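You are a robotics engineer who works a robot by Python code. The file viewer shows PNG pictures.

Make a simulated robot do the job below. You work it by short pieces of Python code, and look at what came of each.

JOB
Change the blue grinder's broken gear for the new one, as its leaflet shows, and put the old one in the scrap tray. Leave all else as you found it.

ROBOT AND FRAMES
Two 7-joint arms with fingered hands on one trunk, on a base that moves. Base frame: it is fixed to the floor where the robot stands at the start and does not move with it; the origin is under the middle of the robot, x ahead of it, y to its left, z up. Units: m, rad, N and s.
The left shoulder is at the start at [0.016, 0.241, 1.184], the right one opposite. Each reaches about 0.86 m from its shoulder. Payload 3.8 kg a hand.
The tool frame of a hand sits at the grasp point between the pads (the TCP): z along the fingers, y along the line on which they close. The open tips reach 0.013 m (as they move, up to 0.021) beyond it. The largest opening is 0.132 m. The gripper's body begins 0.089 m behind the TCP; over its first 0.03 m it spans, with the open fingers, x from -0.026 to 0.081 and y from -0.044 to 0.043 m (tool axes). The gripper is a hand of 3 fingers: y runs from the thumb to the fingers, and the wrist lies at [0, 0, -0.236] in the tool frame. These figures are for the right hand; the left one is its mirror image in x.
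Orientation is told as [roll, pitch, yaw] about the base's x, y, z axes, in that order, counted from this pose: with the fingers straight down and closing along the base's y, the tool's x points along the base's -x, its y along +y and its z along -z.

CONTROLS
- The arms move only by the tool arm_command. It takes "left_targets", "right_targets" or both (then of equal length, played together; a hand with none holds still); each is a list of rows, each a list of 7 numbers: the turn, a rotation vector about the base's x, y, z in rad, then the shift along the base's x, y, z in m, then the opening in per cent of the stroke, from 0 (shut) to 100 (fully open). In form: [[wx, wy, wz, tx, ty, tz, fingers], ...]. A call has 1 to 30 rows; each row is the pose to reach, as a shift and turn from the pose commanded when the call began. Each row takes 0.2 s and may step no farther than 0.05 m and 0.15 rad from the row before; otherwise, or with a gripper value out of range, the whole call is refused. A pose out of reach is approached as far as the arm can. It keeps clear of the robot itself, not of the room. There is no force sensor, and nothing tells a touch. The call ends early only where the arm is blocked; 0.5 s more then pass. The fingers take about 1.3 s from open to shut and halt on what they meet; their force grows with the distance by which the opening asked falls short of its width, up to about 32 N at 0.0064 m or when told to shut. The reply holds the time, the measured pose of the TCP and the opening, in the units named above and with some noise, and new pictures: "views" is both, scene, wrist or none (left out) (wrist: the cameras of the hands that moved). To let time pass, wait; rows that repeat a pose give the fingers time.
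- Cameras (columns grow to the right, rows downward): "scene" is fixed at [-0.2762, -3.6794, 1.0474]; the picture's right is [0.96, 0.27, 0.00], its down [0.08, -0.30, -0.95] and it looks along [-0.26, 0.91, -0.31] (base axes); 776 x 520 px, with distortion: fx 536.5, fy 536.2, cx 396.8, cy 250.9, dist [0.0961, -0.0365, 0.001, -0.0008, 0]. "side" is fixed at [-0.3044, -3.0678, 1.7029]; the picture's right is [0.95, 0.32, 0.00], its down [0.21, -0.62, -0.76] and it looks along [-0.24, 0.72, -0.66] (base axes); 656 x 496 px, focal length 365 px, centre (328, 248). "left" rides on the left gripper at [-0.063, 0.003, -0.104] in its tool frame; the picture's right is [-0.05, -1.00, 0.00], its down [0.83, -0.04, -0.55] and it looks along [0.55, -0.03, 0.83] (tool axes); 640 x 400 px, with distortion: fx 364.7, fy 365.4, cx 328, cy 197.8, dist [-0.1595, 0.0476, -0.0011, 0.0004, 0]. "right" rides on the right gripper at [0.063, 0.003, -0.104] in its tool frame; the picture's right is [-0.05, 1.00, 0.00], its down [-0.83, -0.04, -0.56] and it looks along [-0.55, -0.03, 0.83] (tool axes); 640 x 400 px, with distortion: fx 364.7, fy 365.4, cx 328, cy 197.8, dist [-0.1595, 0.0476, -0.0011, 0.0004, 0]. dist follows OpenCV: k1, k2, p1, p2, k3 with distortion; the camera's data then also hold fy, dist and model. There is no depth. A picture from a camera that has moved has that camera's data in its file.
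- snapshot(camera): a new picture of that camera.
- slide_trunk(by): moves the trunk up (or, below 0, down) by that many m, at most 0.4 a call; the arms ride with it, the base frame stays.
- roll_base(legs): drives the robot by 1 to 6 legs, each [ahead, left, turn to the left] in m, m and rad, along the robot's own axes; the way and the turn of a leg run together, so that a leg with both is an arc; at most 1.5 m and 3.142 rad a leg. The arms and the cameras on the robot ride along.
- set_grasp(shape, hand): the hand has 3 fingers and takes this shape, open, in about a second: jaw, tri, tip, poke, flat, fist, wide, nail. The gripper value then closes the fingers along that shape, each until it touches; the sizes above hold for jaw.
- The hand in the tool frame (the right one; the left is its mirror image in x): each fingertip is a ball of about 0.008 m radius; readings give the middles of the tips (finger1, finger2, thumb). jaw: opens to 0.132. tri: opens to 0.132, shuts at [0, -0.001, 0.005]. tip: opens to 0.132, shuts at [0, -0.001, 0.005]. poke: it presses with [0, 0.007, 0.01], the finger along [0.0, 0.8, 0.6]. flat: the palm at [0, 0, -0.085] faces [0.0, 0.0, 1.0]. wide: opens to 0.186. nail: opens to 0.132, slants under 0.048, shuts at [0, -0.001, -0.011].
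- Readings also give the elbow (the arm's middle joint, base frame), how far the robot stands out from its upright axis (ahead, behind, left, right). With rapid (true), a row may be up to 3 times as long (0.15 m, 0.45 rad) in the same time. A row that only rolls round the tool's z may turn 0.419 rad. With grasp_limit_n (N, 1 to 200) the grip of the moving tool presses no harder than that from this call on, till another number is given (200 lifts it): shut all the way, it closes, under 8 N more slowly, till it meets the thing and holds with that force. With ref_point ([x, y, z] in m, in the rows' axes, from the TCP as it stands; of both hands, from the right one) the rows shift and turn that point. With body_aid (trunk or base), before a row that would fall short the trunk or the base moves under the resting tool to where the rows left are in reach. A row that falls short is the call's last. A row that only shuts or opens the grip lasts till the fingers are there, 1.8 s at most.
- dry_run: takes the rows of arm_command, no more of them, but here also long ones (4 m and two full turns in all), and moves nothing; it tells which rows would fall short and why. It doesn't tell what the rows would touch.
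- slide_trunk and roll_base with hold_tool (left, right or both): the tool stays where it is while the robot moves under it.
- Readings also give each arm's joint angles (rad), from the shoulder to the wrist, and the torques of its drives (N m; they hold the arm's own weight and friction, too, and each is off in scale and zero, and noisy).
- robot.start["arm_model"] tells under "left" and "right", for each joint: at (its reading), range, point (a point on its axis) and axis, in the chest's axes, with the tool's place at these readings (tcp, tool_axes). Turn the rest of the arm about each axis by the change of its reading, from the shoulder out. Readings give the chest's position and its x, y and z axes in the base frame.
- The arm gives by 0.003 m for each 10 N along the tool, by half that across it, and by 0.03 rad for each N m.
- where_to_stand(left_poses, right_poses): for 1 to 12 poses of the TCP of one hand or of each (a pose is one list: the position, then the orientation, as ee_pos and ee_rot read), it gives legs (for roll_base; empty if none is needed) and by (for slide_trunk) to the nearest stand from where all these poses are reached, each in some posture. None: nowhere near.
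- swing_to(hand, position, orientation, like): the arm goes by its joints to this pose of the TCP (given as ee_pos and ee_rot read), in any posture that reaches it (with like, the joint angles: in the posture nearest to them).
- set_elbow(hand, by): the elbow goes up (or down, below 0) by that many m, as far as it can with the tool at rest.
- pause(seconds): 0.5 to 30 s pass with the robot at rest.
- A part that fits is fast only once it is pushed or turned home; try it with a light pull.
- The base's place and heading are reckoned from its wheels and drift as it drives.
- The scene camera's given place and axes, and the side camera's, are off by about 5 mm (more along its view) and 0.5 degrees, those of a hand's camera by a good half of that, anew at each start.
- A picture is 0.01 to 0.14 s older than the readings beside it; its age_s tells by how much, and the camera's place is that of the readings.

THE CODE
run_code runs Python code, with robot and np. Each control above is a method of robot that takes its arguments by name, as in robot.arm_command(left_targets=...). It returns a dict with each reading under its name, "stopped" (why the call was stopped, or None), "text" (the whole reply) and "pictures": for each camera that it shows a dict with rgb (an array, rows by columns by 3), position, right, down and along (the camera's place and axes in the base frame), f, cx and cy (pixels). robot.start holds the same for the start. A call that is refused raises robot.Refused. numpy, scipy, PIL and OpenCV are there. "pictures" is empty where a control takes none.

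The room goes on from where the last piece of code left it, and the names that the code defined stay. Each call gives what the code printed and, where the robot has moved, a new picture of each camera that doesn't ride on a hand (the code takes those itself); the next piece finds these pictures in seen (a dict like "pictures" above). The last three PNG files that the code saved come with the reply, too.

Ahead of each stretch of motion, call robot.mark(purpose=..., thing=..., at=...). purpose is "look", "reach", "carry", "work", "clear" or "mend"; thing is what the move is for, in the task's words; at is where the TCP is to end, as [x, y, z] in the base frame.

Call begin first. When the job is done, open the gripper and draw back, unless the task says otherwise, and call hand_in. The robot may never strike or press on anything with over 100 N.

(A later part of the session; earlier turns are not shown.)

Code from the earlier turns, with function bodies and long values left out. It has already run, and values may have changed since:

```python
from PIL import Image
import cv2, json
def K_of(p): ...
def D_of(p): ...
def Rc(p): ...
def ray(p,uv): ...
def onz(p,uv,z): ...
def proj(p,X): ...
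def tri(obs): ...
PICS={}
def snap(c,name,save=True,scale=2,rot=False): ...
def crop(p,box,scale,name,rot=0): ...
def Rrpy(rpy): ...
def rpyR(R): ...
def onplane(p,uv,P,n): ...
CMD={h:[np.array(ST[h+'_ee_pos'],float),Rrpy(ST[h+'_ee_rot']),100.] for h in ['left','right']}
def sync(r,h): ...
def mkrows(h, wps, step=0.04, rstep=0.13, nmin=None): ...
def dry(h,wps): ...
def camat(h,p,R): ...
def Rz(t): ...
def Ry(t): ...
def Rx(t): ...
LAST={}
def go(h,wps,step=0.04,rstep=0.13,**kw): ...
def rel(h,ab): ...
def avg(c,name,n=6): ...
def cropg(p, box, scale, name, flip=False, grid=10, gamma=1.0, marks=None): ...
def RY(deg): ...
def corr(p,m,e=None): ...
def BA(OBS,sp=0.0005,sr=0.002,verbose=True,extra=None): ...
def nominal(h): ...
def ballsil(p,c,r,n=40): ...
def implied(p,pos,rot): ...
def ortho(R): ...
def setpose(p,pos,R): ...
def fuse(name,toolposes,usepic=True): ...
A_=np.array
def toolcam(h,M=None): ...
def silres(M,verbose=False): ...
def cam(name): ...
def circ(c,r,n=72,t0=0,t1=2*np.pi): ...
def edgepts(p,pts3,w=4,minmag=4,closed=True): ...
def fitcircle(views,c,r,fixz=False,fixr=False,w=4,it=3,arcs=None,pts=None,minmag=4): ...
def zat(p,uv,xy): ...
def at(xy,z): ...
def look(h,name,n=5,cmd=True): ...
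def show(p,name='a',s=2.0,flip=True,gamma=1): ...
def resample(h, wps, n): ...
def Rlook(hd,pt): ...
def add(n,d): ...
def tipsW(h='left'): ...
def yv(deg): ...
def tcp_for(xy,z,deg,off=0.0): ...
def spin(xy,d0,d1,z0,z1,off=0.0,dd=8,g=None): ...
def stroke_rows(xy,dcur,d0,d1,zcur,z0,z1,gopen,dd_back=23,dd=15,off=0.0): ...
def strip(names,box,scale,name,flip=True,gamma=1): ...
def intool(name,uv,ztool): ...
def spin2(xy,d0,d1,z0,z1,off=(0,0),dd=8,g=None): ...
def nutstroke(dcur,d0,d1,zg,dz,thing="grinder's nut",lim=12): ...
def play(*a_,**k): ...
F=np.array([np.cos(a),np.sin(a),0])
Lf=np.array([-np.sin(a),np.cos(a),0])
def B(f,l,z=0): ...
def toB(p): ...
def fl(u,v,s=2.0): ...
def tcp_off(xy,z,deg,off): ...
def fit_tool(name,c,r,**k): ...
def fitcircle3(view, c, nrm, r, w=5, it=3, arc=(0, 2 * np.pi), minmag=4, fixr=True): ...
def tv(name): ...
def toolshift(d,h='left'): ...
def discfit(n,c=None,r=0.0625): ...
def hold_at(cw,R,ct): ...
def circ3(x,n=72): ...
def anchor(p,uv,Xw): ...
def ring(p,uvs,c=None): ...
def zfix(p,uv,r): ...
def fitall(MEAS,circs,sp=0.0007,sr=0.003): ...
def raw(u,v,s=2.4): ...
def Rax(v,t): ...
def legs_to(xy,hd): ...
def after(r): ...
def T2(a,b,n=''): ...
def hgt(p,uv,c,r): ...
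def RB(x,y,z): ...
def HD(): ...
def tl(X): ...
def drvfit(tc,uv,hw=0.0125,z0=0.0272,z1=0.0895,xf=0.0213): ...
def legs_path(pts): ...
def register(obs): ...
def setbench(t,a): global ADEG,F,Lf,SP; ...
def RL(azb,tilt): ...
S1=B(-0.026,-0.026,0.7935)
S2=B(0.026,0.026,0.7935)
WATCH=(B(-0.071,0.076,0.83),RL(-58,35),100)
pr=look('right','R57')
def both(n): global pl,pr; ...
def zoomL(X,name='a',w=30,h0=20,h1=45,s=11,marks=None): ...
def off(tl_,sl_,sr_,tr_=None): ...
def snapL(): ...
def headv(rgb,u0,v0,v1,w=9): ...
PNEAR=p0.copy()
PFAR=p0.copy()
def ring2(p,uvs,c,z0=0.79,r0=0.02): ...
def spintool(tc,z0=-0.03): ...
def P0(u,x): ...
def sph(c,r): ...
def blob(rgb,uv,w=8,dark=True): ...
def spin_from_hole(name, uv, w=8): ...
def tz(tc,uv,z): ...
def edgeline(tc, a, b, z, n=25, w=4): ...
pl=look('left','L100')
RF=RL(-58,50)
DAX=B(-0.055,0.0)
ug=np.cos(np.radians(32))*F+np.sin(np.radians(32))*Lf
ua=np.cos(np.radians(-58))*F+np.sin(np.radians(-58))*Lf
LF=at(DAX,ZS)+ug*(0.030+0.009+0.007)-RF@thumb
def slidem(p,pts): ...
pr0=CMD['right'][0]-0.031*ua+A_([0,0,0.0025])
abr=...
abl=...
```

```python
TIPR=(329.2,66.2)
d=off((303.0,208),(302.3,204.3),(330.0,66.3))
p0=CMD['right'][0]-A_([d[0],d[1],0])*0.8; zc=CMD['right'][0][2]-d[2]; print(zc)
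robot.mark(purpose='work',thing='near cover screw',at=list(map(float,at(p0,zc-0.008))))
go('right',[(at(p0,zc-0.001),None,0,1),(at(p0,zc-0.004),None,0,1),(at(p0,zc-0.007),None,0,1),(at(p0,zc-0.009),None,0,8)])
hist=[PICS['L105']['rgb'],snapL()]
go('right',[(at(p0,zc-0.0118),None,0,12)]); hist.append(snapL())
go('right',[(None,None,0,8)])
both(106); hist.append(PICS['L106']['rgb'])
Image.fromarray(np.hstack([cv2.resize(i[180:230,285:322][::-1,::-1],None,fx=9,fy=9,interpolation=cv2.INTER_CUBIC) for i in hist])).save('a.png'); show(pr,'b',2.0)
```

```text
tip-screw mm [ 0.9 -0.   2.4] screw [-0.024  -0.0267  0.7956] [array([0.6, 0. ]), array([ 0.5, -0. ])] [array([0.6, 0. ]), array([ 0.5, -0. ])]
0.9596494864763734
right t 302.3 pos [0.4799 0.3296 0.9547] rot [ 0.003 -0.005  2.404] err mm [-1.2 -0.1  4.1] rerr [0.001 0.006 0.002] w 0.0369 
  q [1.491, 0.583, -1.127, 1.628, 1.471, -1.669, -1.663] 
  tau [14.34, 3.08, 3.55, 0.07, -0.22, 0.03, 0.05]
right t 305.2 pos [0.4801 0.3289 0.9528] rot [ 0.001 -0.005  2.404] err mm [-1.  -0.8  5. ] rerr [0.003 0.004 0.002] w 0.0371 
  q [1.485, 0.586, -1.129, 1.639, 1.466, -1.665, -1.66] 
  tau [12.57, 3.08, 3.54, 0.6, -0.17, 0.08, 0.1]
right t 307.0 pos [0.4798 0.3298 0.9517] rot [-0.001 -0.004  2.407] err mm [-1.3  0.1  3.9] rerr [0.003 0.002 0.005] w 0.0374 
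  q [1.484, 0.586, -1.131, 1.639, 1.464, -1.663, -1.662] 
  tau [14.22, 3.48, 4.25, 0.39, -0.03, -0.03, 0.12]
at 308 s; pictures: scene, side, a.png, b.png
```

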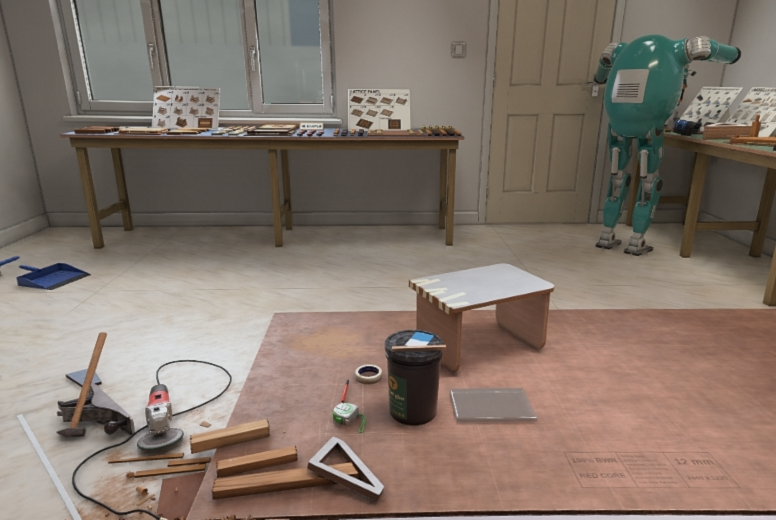

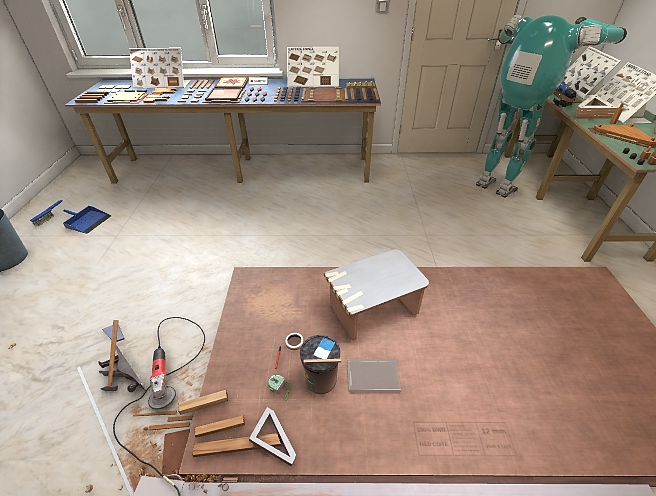

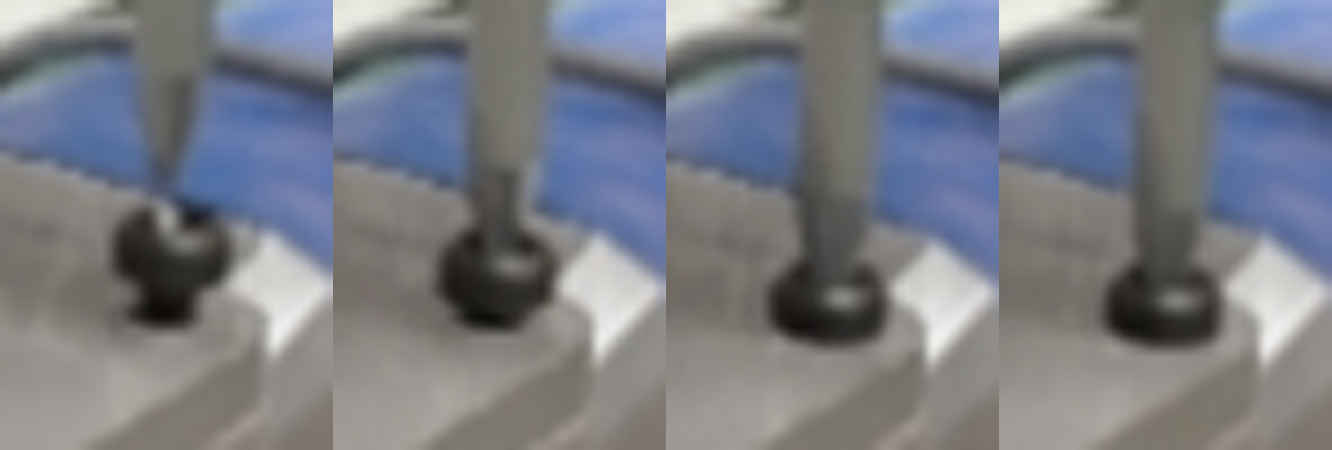

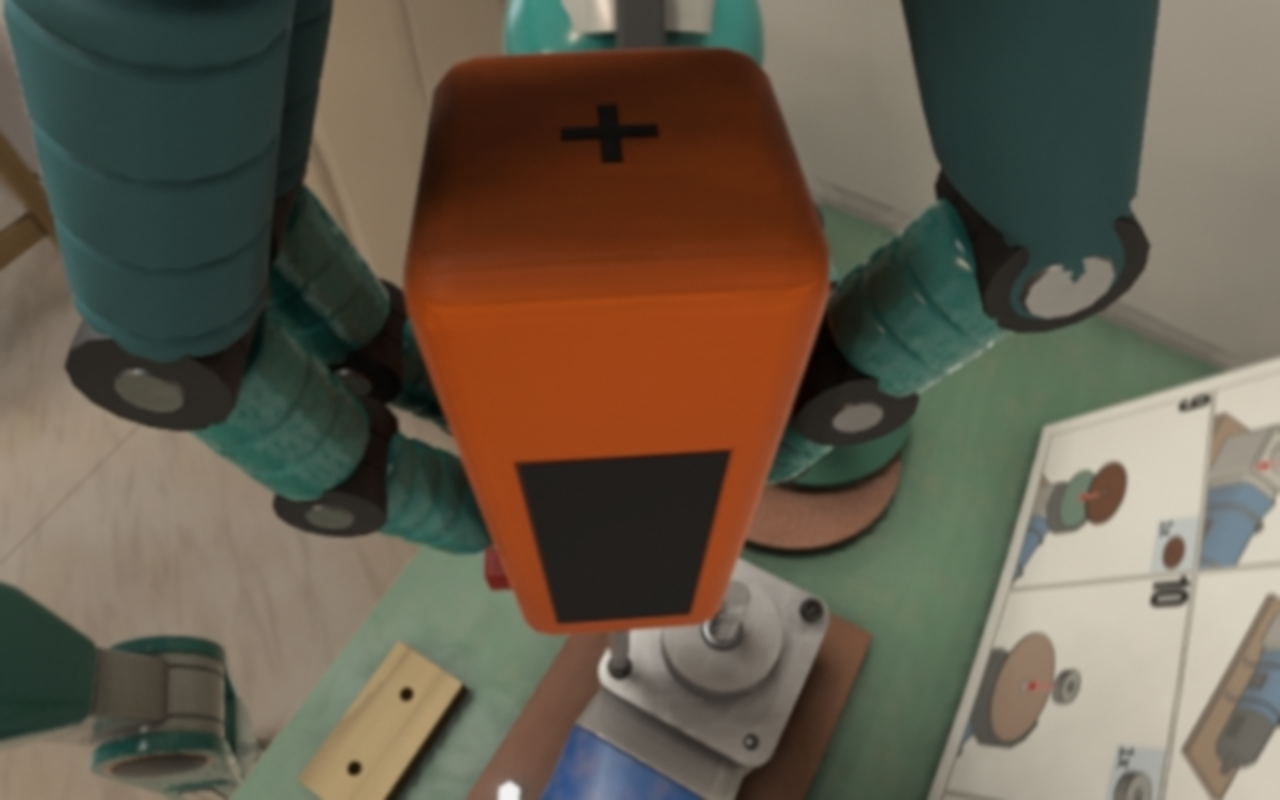

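```python
hist=[snapL()]; hr=[robot.snapshot(camera='right')['pictures']['right']['rgb']]
go('right',[(at(p0,zc-0.0138),None,0,2),(None,None,0,4)])
for i in range(3): hist.append(snapL())
hr.append(robot.snapshot(camera='right')['pictures']['right']['rgb'])
hist=[PICS['L59']['rgb'][:, :]]+hist
Image.fromarray(np.hstack([cv2.resize(i[180:225,287:317][::-1,::-1],None,fx=9,fy=9,interpolation=cv2.INTER_CUBIC) for i in hist])).save('a.png')
Image.fromarray(np.hstack([cv2.resize(i[40:390,210:450][::-1,::-1],None,fx=2,fy=2,interpolation=cv2.INTER_CUBIC) for i in [PICS['R105']['rgb']]+hr])).save('b.png')
```

```text
right t 311.6 pos [0.4813 0.3295 0.9506] rot [ 0.001 -0.004  2.409] err mm [ 0.2 -0.2  4.8] rerr [0.002 0.004 0.007] w 0.0378 
  q [1.482, 0.585, -1.133, 1.637, 1.464, -1.663, -1.665] 
  tau [12.93, 3.49, 2.91, 0.19, -0.06, -0.09, 0.18]
at 312 s; pictures: scene, side, a.png, b.png
```

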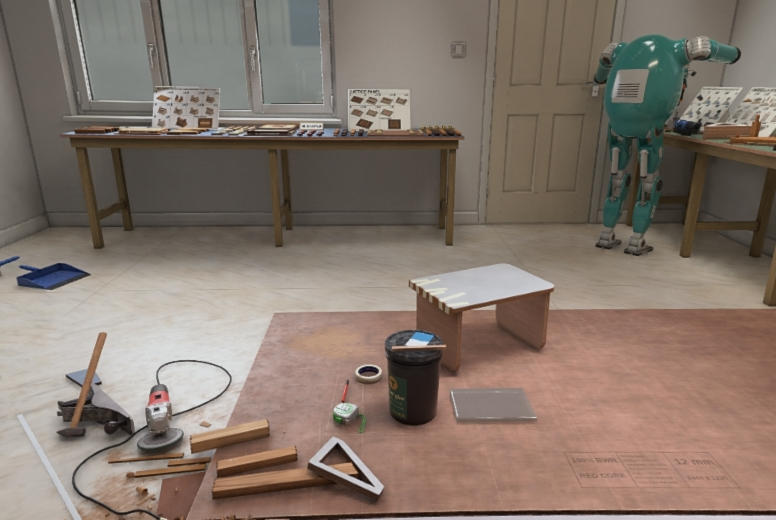

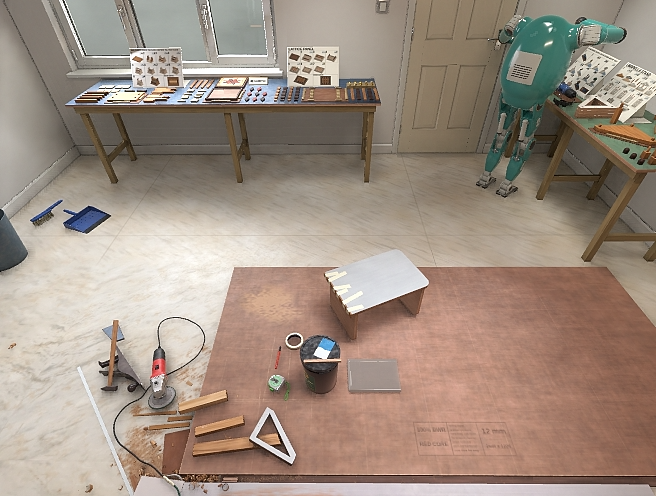

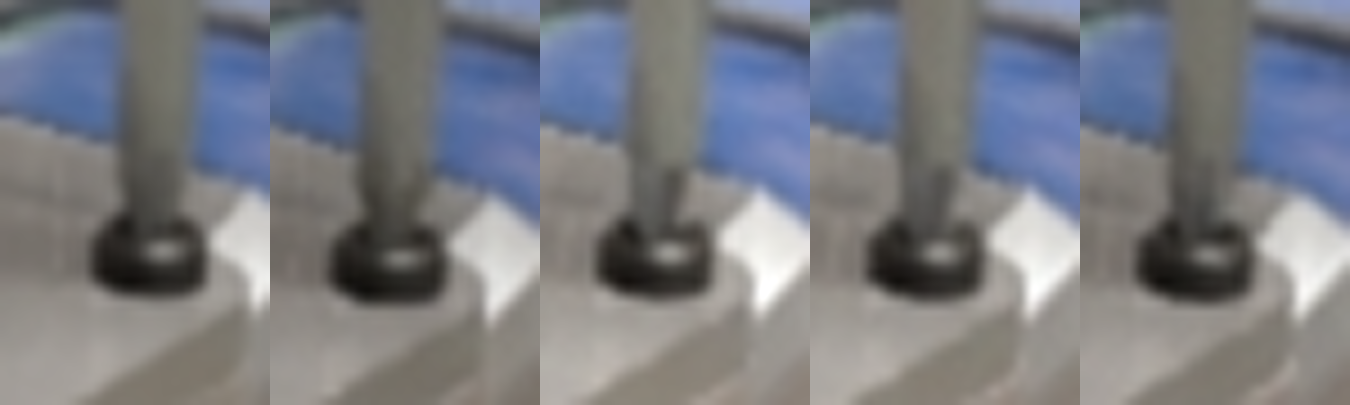

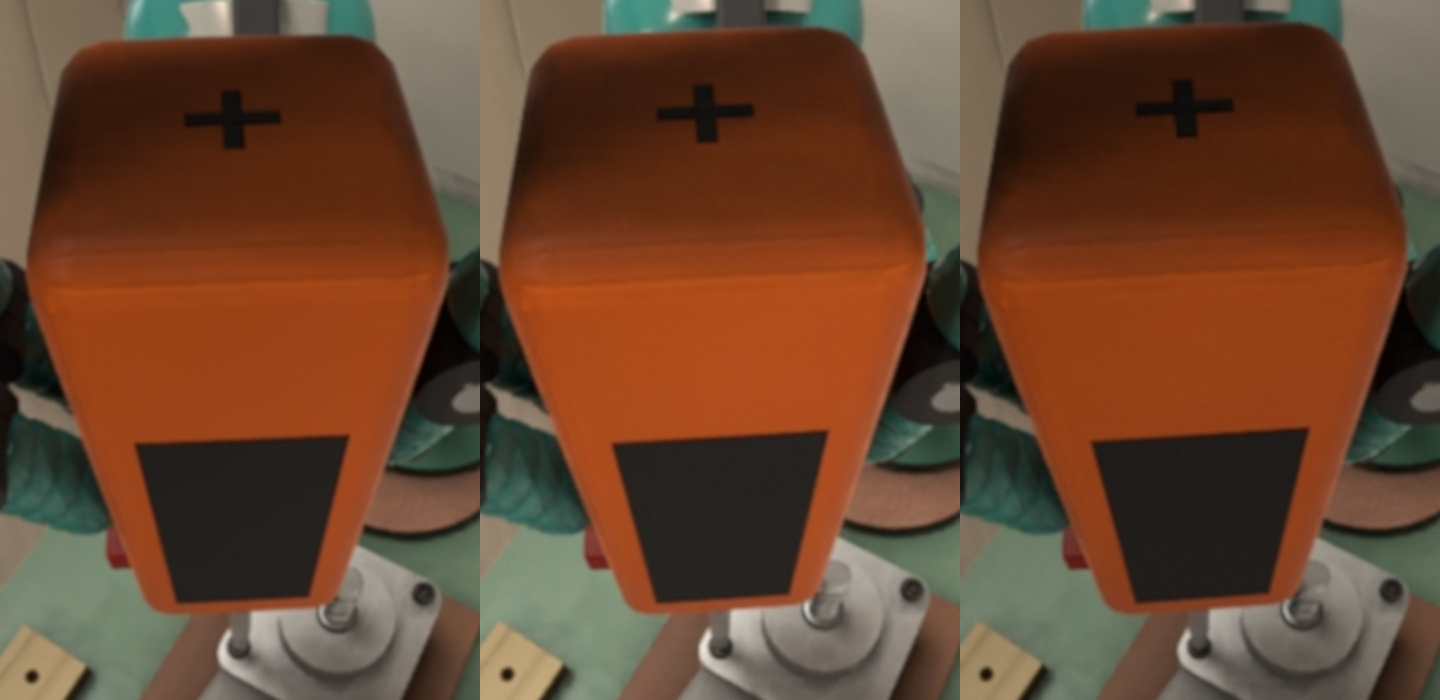

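```python
go('right',[(at(p0,zc-0.0168),None,0,1),(None,None,0,2)])
PN2=p0.copy()
pf=p0+0.0527*F+0.0515*Lf+ (PFAR-PNEAR-0.0527*F-0.0515*Lf)*[1,1,0]
robot.mark(purpose='reach',thing='far cover screw',at=list(map(float,at(pf,0.955))))
mid=(p0+pf)/2+0.017*F-0.017*Lf
go('right',[(at(p0,0.953),None,0,1),(at(p0,0.972),None,0,1),(at(mid,0.985),None,0,2),(at(pf,0.975),None,0,2),(at(pf,0.9615),None,0,2)])
both(107); zoomL(S2); cropg(pr,(305,45,355,90),16,'b',flip=True,grid=10)
ims=[cv2.resize(PICS[k]['rgb'][150:230,280:430][::-1,::-1],None,fx=8,fy=8,interpolation=cv2.INTER_CUBIC) for k in('L57','L107')]
Image.fromarray(np.vstack(ims)).save('c.png')
```

```text
right t 314.8 pos [0.481  0.3292 0.9506] rot [ 0.    -0.006  2.411] err mm [-0.1 -0.5  7.8] rerr [0.004 0.004 0.009] w 0.0378 
  q [1.48, 0.586, -1.131, 1.641, 1.461, -1.662, -1.665] 
  tau [9.39, 3.05, 0.41, -0.27, -0.07, -0.08, 0.14]
right t 317.0 pos [0.5167 0.3938 0.961 ] rot [ 0.002 -0.002  2.405] err mm [-0.7 -0.1 -0.5] rerr [-0.     0.003  0.003] w 0.0375 
  q [1.55, 0.482, -1.126, 1.272, 1.452, -1.662, -1.906] 
  tau [19.19, 4.73, 6.89, 0.71, -0.02, -0.05, 0.06]
at 317 s; pictures: scene, side, a.png, b.png, c.png
```

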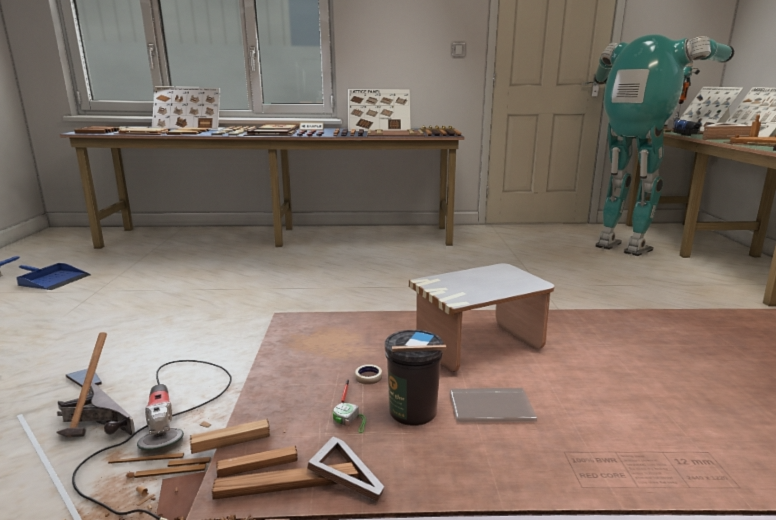

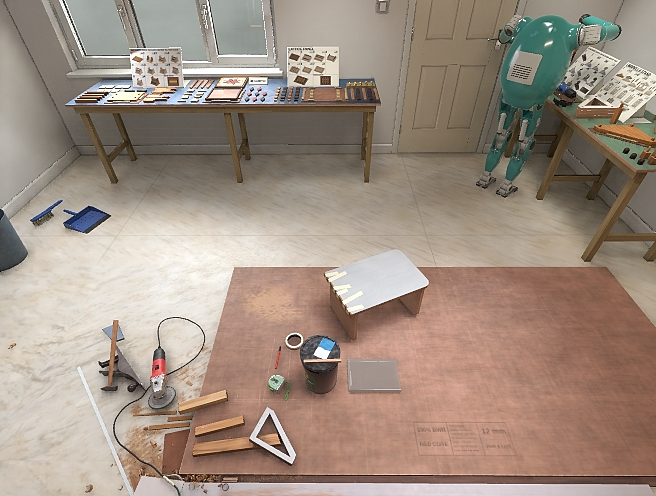

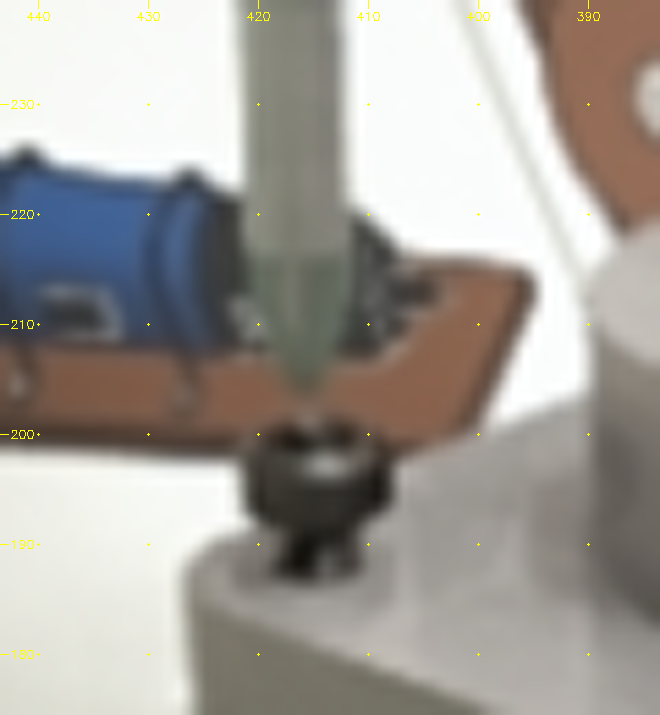

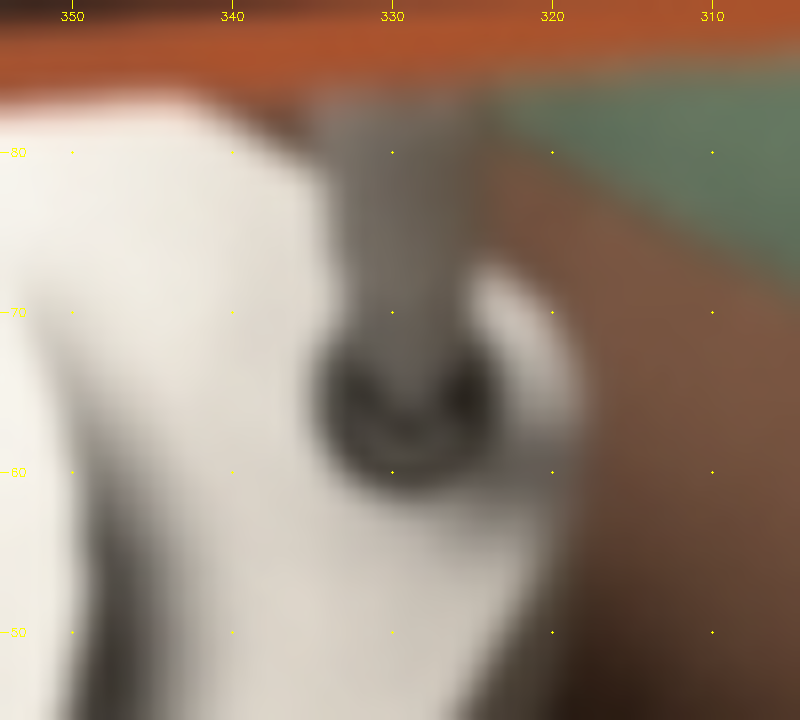

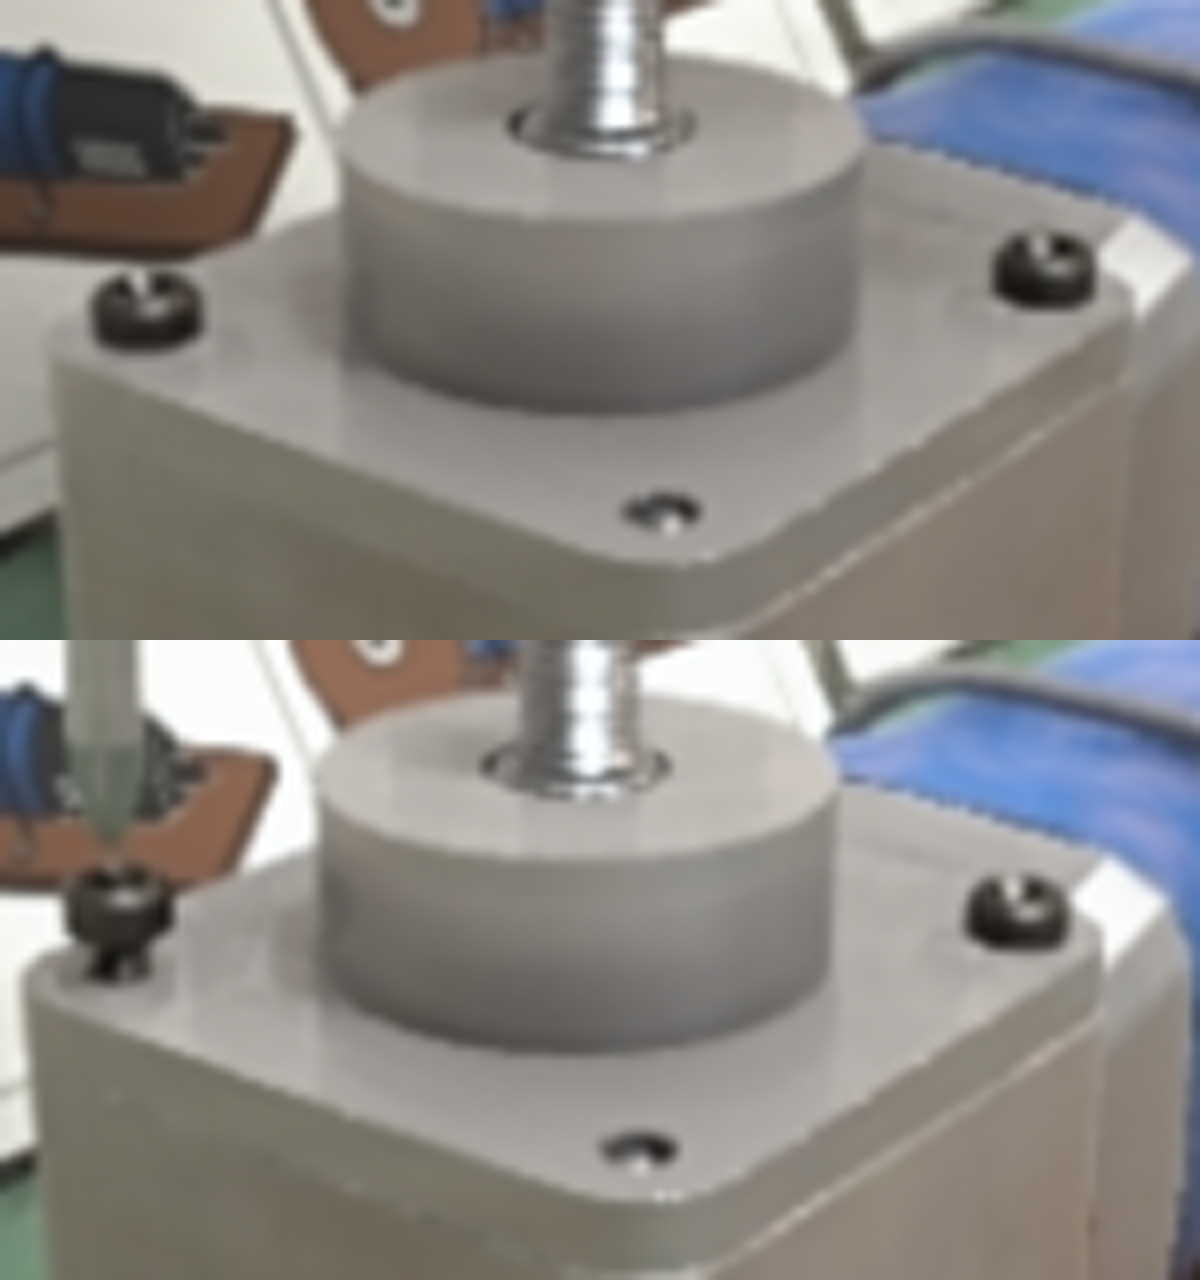

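```python
TIPR=(329.0,66.0)
d=off((415.7,203.3),(414.4,198.7),(329.1,64.8))
p0=CMD['right'][0]-A_([d[0],d[1],0])*0.8; zc=CMD['right'][0][2]-d[2]; print(zc)
robot.mark(purpose='work',thing='far cover screw',at=list(map(float,at(p0,zc-0.008))))
go('right',[(at(p0,zc-0.001),None,0,1),(at(p0,zc-0.004),None,0,1),(at(p0,zc-0.007),None,0,1),(at(p0,zc-0.0092),None,0,8)])
hist=[PICS['L107']['rgb'],snapL()]
v0=headv(hist[0],414,180,203); v1=headv(hist[1],414,180,203); print(v0,v1)
if v1 and v0 and v1[0]<=v0[0]-1:
    go('right',[(at(p0,zc-0.0125),None,0,12),(at(p0,zc-0.0155),None,0,4),(None,None,0,5)]); hist.append(snapL())
    robot.mark(purpose='clear',thing='far cover screw',at=list(map(float,at(p0,0.975))))
    go('right',[(at(p0,0.953),None,0,1),(at(p0,0.975),None,0,1)])
both(108); hist.append(PICS['L108']['rgb'])
Image.fromarray(np.hstack([cv2.resize(i[175:225,396:433][::-1,::-1],None,fx=9,fy=9,interpolation=cv2.INTER_CUBIC) for i in hist])).save('a.png'); show(pr,'b',2.0)
ims=[cv2.resize(PICS[k]['rgb'][150:230,280:430][::-1,::-1],None,fx=8,fy=8,interpolation=cv2.INTER_CUBIC) for k in('L57','L108')]
Image.fromarray(np.vstack(ims)).save('c.png')
```

```text
tip-screw mm [0.1 0.4 3.2] screw [0.0286 0.0248 0.7953] [array([0.8, 0. ]), array([ 0.6, -0.2])] [array([0.4, 0. ]), array([ 0.3, -0.1])]
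0.9583353079380078
right t 319.2 pos [0.5169 0.3934 0.9547] rot [ 0.004 -0.005  2.407] err mm [-0.5 -0.2  5.6] rerr [0.    0.006 0.005] w 0.0379 
  q [1.55, 0.483, -1.148, 1.265, 1.463, -1.639, -1.913] 
  tau [15.06, 3.75, 3.77, 0.29, -0.22, 0.03, 0.09]
(np.int64(193), np.int64(195)) (np.int64(192), np.int64(194))
right t 323.6 pos [0.5158 0.3935 0.9511] rot [-0.002 -0.008  2.41 ] err mm [-1.6 -0.1  8.3] rerr [0.007 0.005 0.008] w 0.0377 
  q [1.543, 0.48, -1.15, 1.264, 1.456, -1.632, -1.92] 
  tau [11.03, 2.87, 1.44, -0.37, -0.15, -0.01, 0.12]
right t 325.3 pos [0.5162 0.3949 0.9782] rot [ 0.002 -0.002  2.403] err mm [-1.2  1.3  3.2] rerr [-0.     0.003  0.001] w 0.0375 
  q [1.581, 0.487, -1.124, 1.264, 1.48, -1.677, -1.908] 
  tau [19.76, 4.79, 6.84, 0.67, -0.01, -0.05, 0.1]
at 325 s; pictures: scene, side, a.png, b.png, c.png
```

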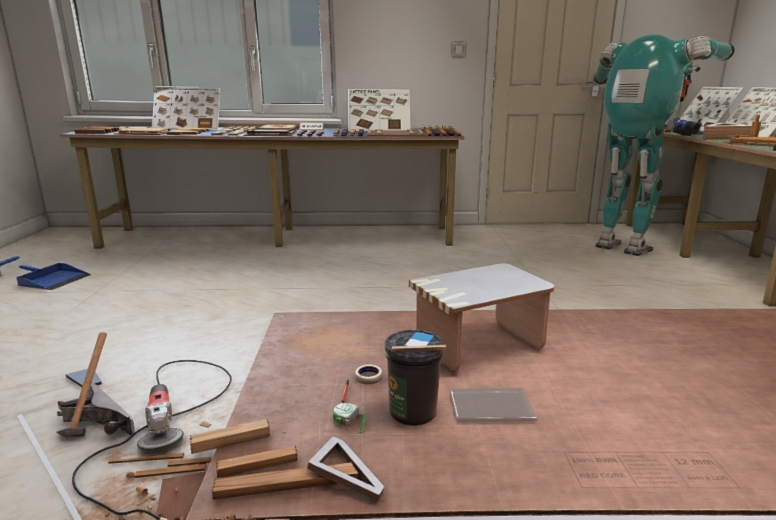

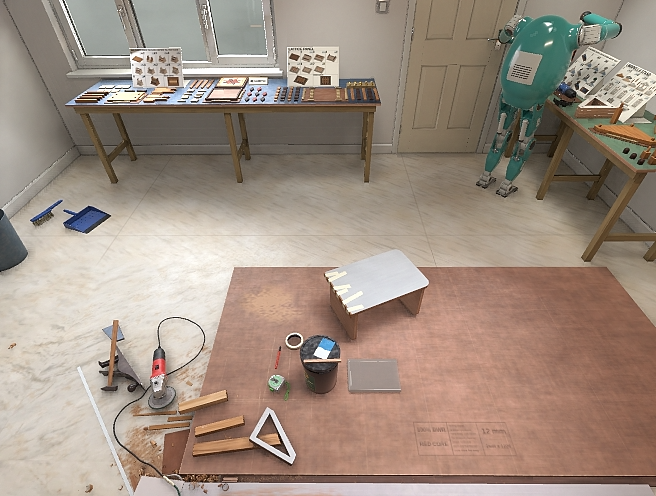

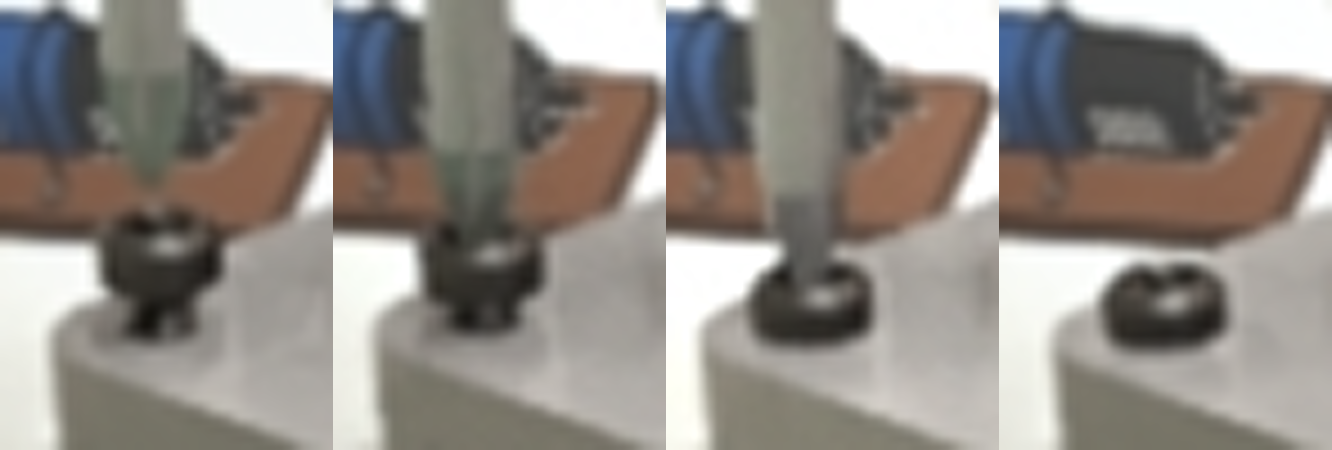

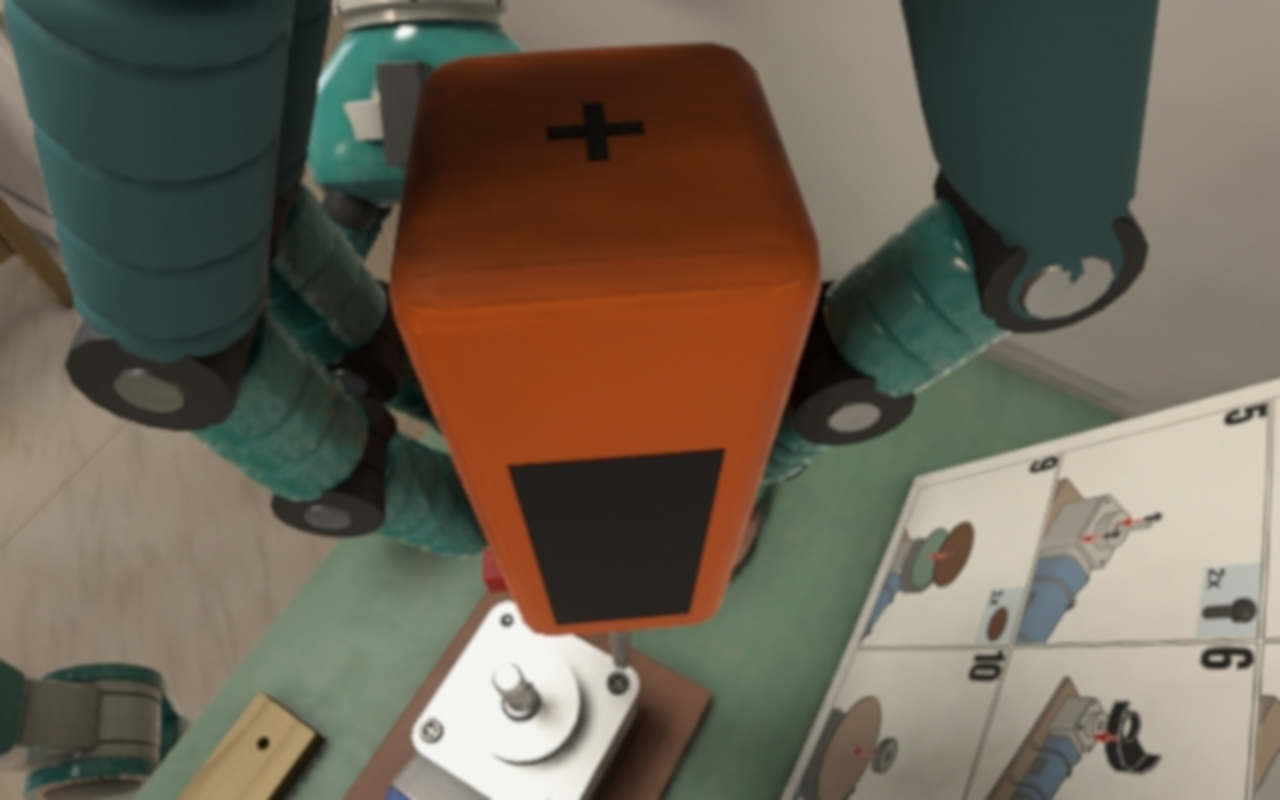

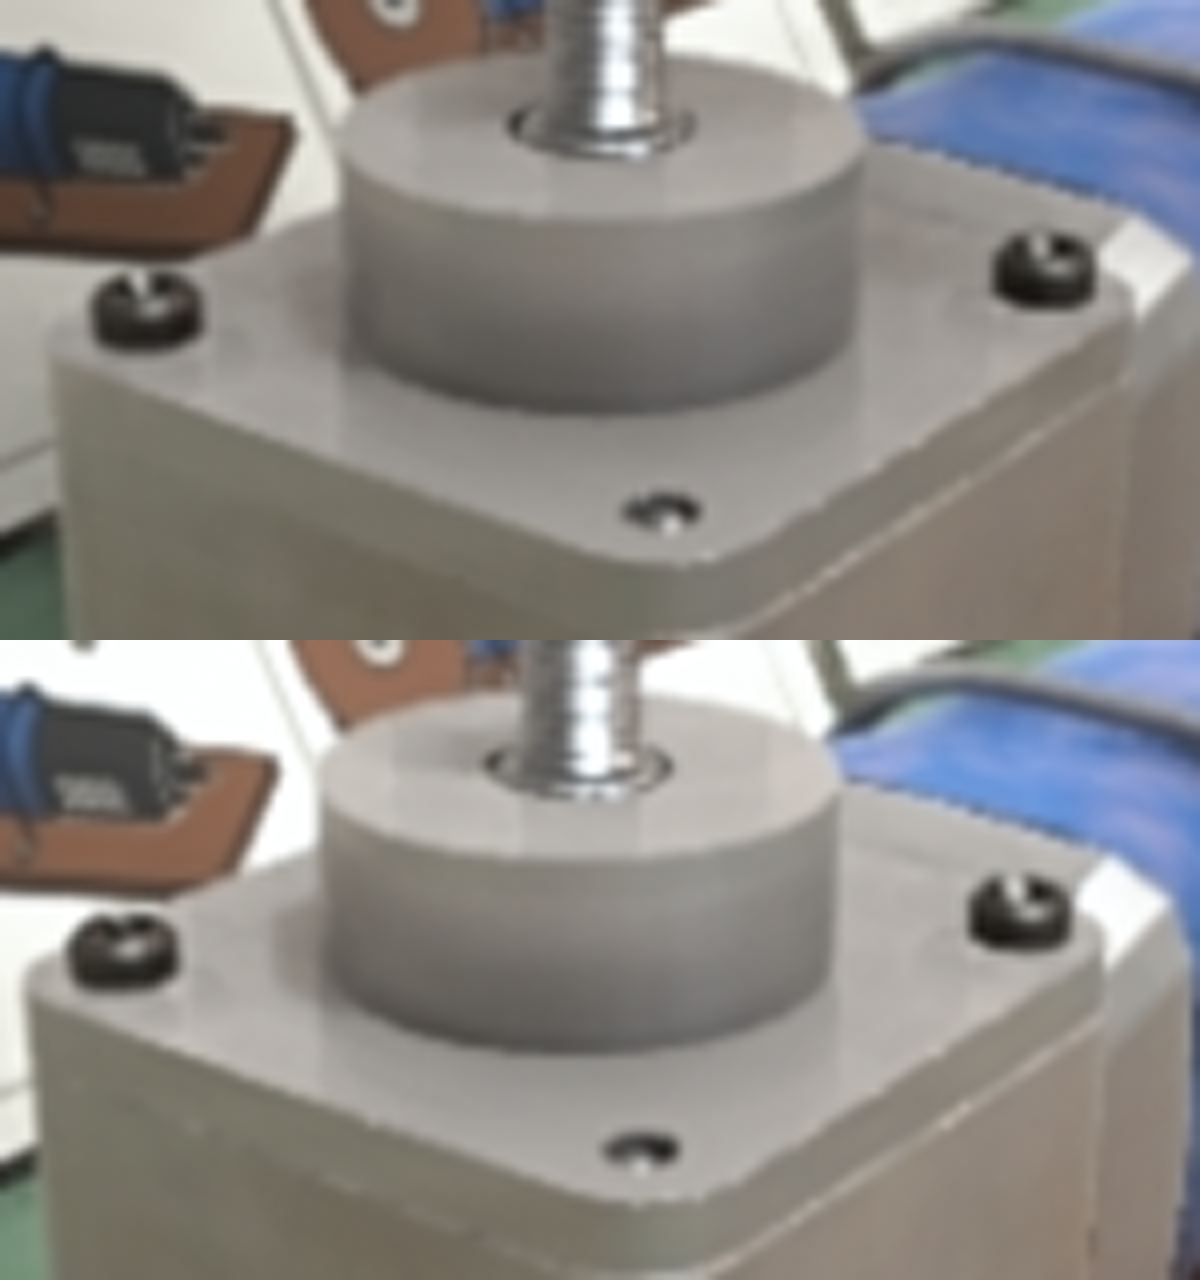

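```python
f2=A_([0.012,0.0575,0.005]); ZS=0.94
LF2=at(DAX,ZS)-ug*(0.030+0.008+0.006)-RF@f2-0.002*ua
print(toB(LF2))
robot.mark(purpose='reach',thing="screwdriver's direction slide",at=list(map(float,LF2)))
abr=mkrows('right',[(B(0.028,-0.002,0.998),None,0,1),(B(0.005,-0.035,1.0),None,0,1),(at(DAX+0.05*ua,1.0),None,0,2),(at(DAX+0.022*ua,1.0),None,0,3)])
abl=mkrows('left',[(B(-0.082,0.06,0.875),RL(-58,40),92,2),(LF2-0.02*ua,RL(-58,48),80,3),(LF2,RF,75,2)])
play(left=abl,right=abr)
both(109); show(pl,'a',2.0); print(LAST['left_fingertips'])
```

```text
[-0.0507  0.0186  0.934 ]
left t 327.7 pos [0.4418 0.3653 0.9339] rot [0.005 0.872 2.408] err mm [ 0.2 -1.  -0.1] rerr [-0.002  0.003  0.003] w 0.0964 
  q [1.007, 0.824, -0.833, 1.637, -1.264, 1.126, 0.59] 
  tau [13.24, 7.51, 8.52, 2.84, 0.64, -0.35, -0.18]
right t 327.7 pos [0.457  0.3328 0.9987] rot [ 0.002 -0.002  2.406] err mm [-1.8  0.4 -1.3] rerr [-0.     0.003  0.004] w 0.0375 
  q [1.578, 0.553, -1.093, 1.63, 1.543, -1.73, -1.602] 
  tau [17.57, 4.69, 7.65, 0.2, 0.01, 0.0, 0.01]
[[-0.0119, 0.0553, 0.0048], [0.0113, 0.0569, 0.0047], [-0.0005, -0.0579, 0.0045]]
at 328 s; pictures: scene, side, a.png
```

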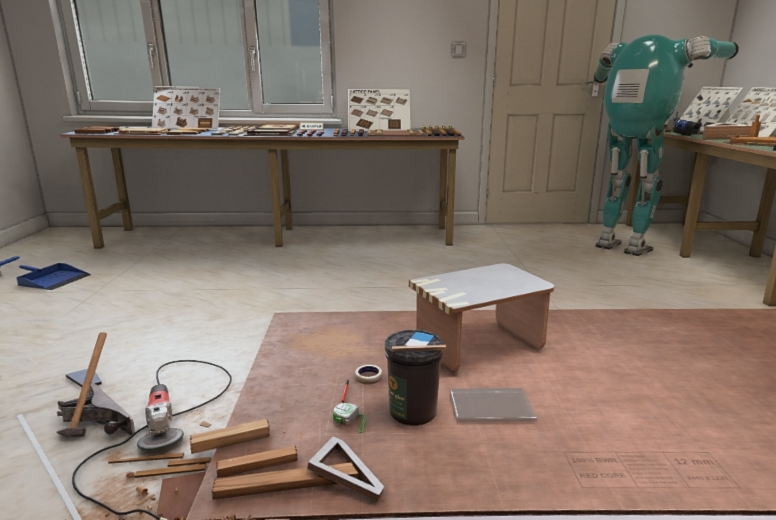

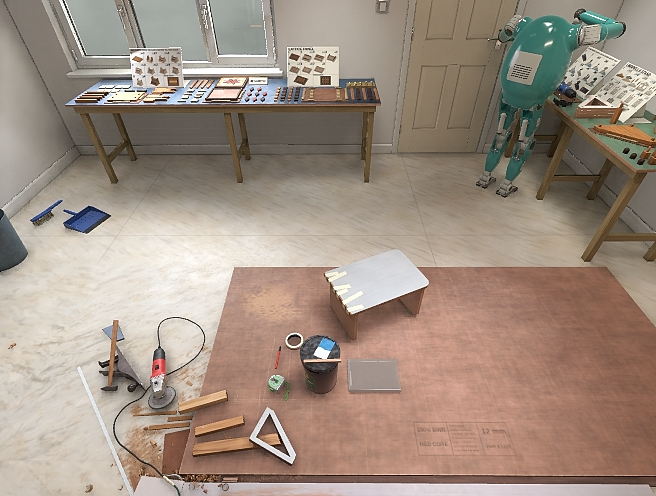

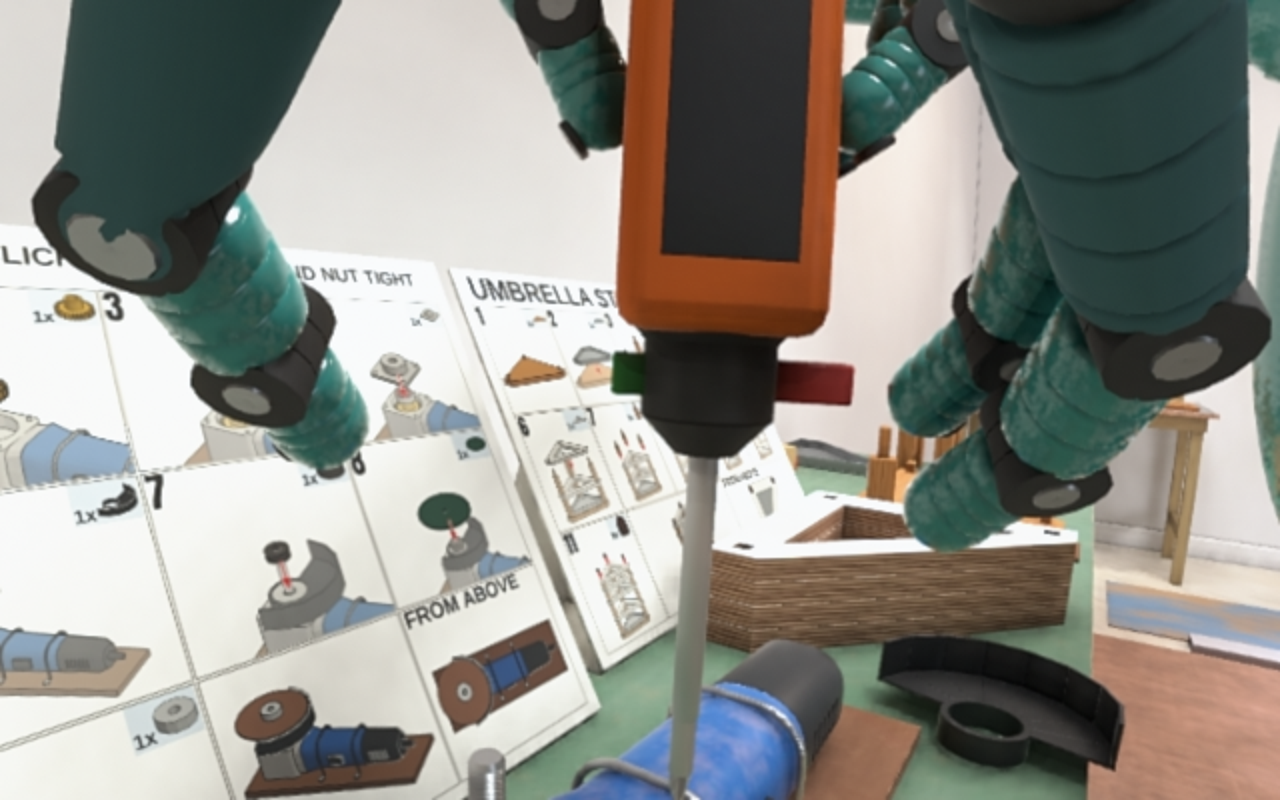

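```python
ax=CMD['right'][0]; fg=CMD['left'][0]+CMD['left'][1]@A_(LAST['left_fingertips'][1])
Xr=onplane(pl,fl(853,384),ax-ua*0.004,ua); rel_=A_([(Xr-fg)@ug,(ax-fg)@ua,(Xr-fg)[2]]); print(np.round(rel_*1000,1),(Xr-ax)@ug)
gap=rel_[0]-0.008
pr0=ax-(rel_[1]-0.0005)*ua-A_([0,0,rel_[2]-0.0005])
robot.mark(purpose='work',thing="screwdriver's direction slide",at=list(map(float,pr0-(gap+0.009)*ug)))
go('right',[(pr0,None,0,2),(pr0-(gap-0.001)*ug,None,0,1),(pr0-(gap+0.0085)*ug,None,0,3)])
both(110); show(pl,'a',2.0); print(LAST['left_fingertips'],LAST['left_joint torques'])
```

```text
[ 9.  24.7  0.8] -0.03435472676174581
right t 329.4 pos [0.4344 0.3424 0.9984] rot [ 0.001 -0.002  2.406] err mm [-0.1  0.7 -1.3] rerr [0.001 0.002 0.004] w 0.0375 
  q [1.599, 0.487, -1.101, 1.587, 1.531, -1.728, -1.578] 
  tau [17.25, 4.23, 7.5, 0.57, 0.38, 0.01, 0.05]
[[-0.0118, 0.0575, 0.0049], [0.0123, 0.0597, 0.0058], [0.0, -0.0588, 0.0039]] [13.81, 7.45, 9.1, 2.23, 0.49, -0.62, -0.2]
at 329 s; pictures: scene, side, a.png
```

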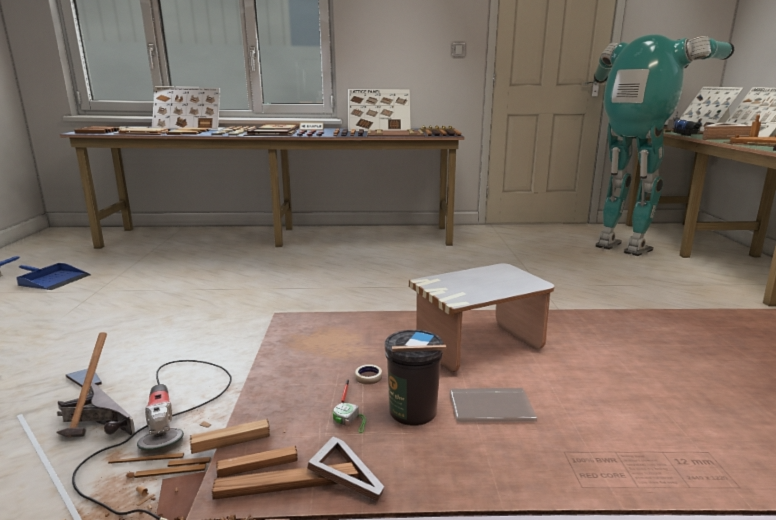

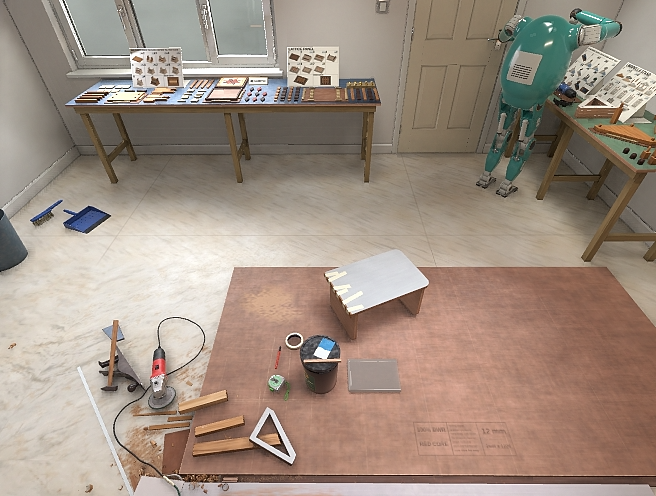

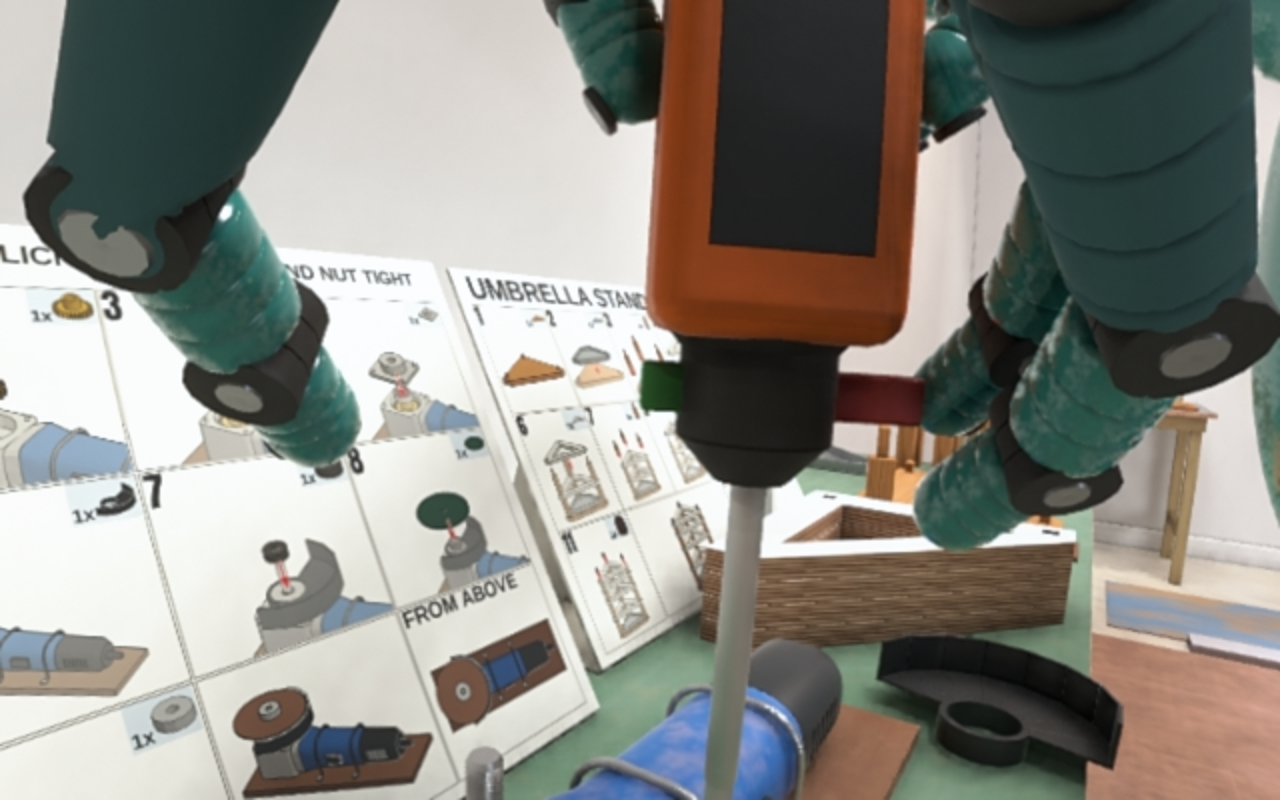

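```python
go('right',[(pr0-(gap+0.0145)*ug,None,0,2)])
both(111); show(pl,'a',2.0); show(pr,'b',2.0); print(LAST['left_fingertips'],LAST['left_joint torques'])
```

```text
right t 330.3 pos [0.4306 0.338  0.9988] rot [0.    0.    2.402] err mm [ 0.2  0.8 -0.9] rerr [0. 0. 0.] w 0.0374 
  q [1.597, 0.489, -1.1, 1.609, 1.532, -1.73, -1.557] 
  tau [17.19, 4.31, 7.49, 0.8, 0.39, -0.16, 0.04]
[[-0.0118, 0.0575, 0.0049], [0.0119, 0.0563, 0.0062], [0.0, -0.0588, 0.0039]] [14.18, 6.75, 8.86, 2.26, 0.5, -0.55, -0.13]
at 330 s; pictures: scene, side, a.png, b.png
```

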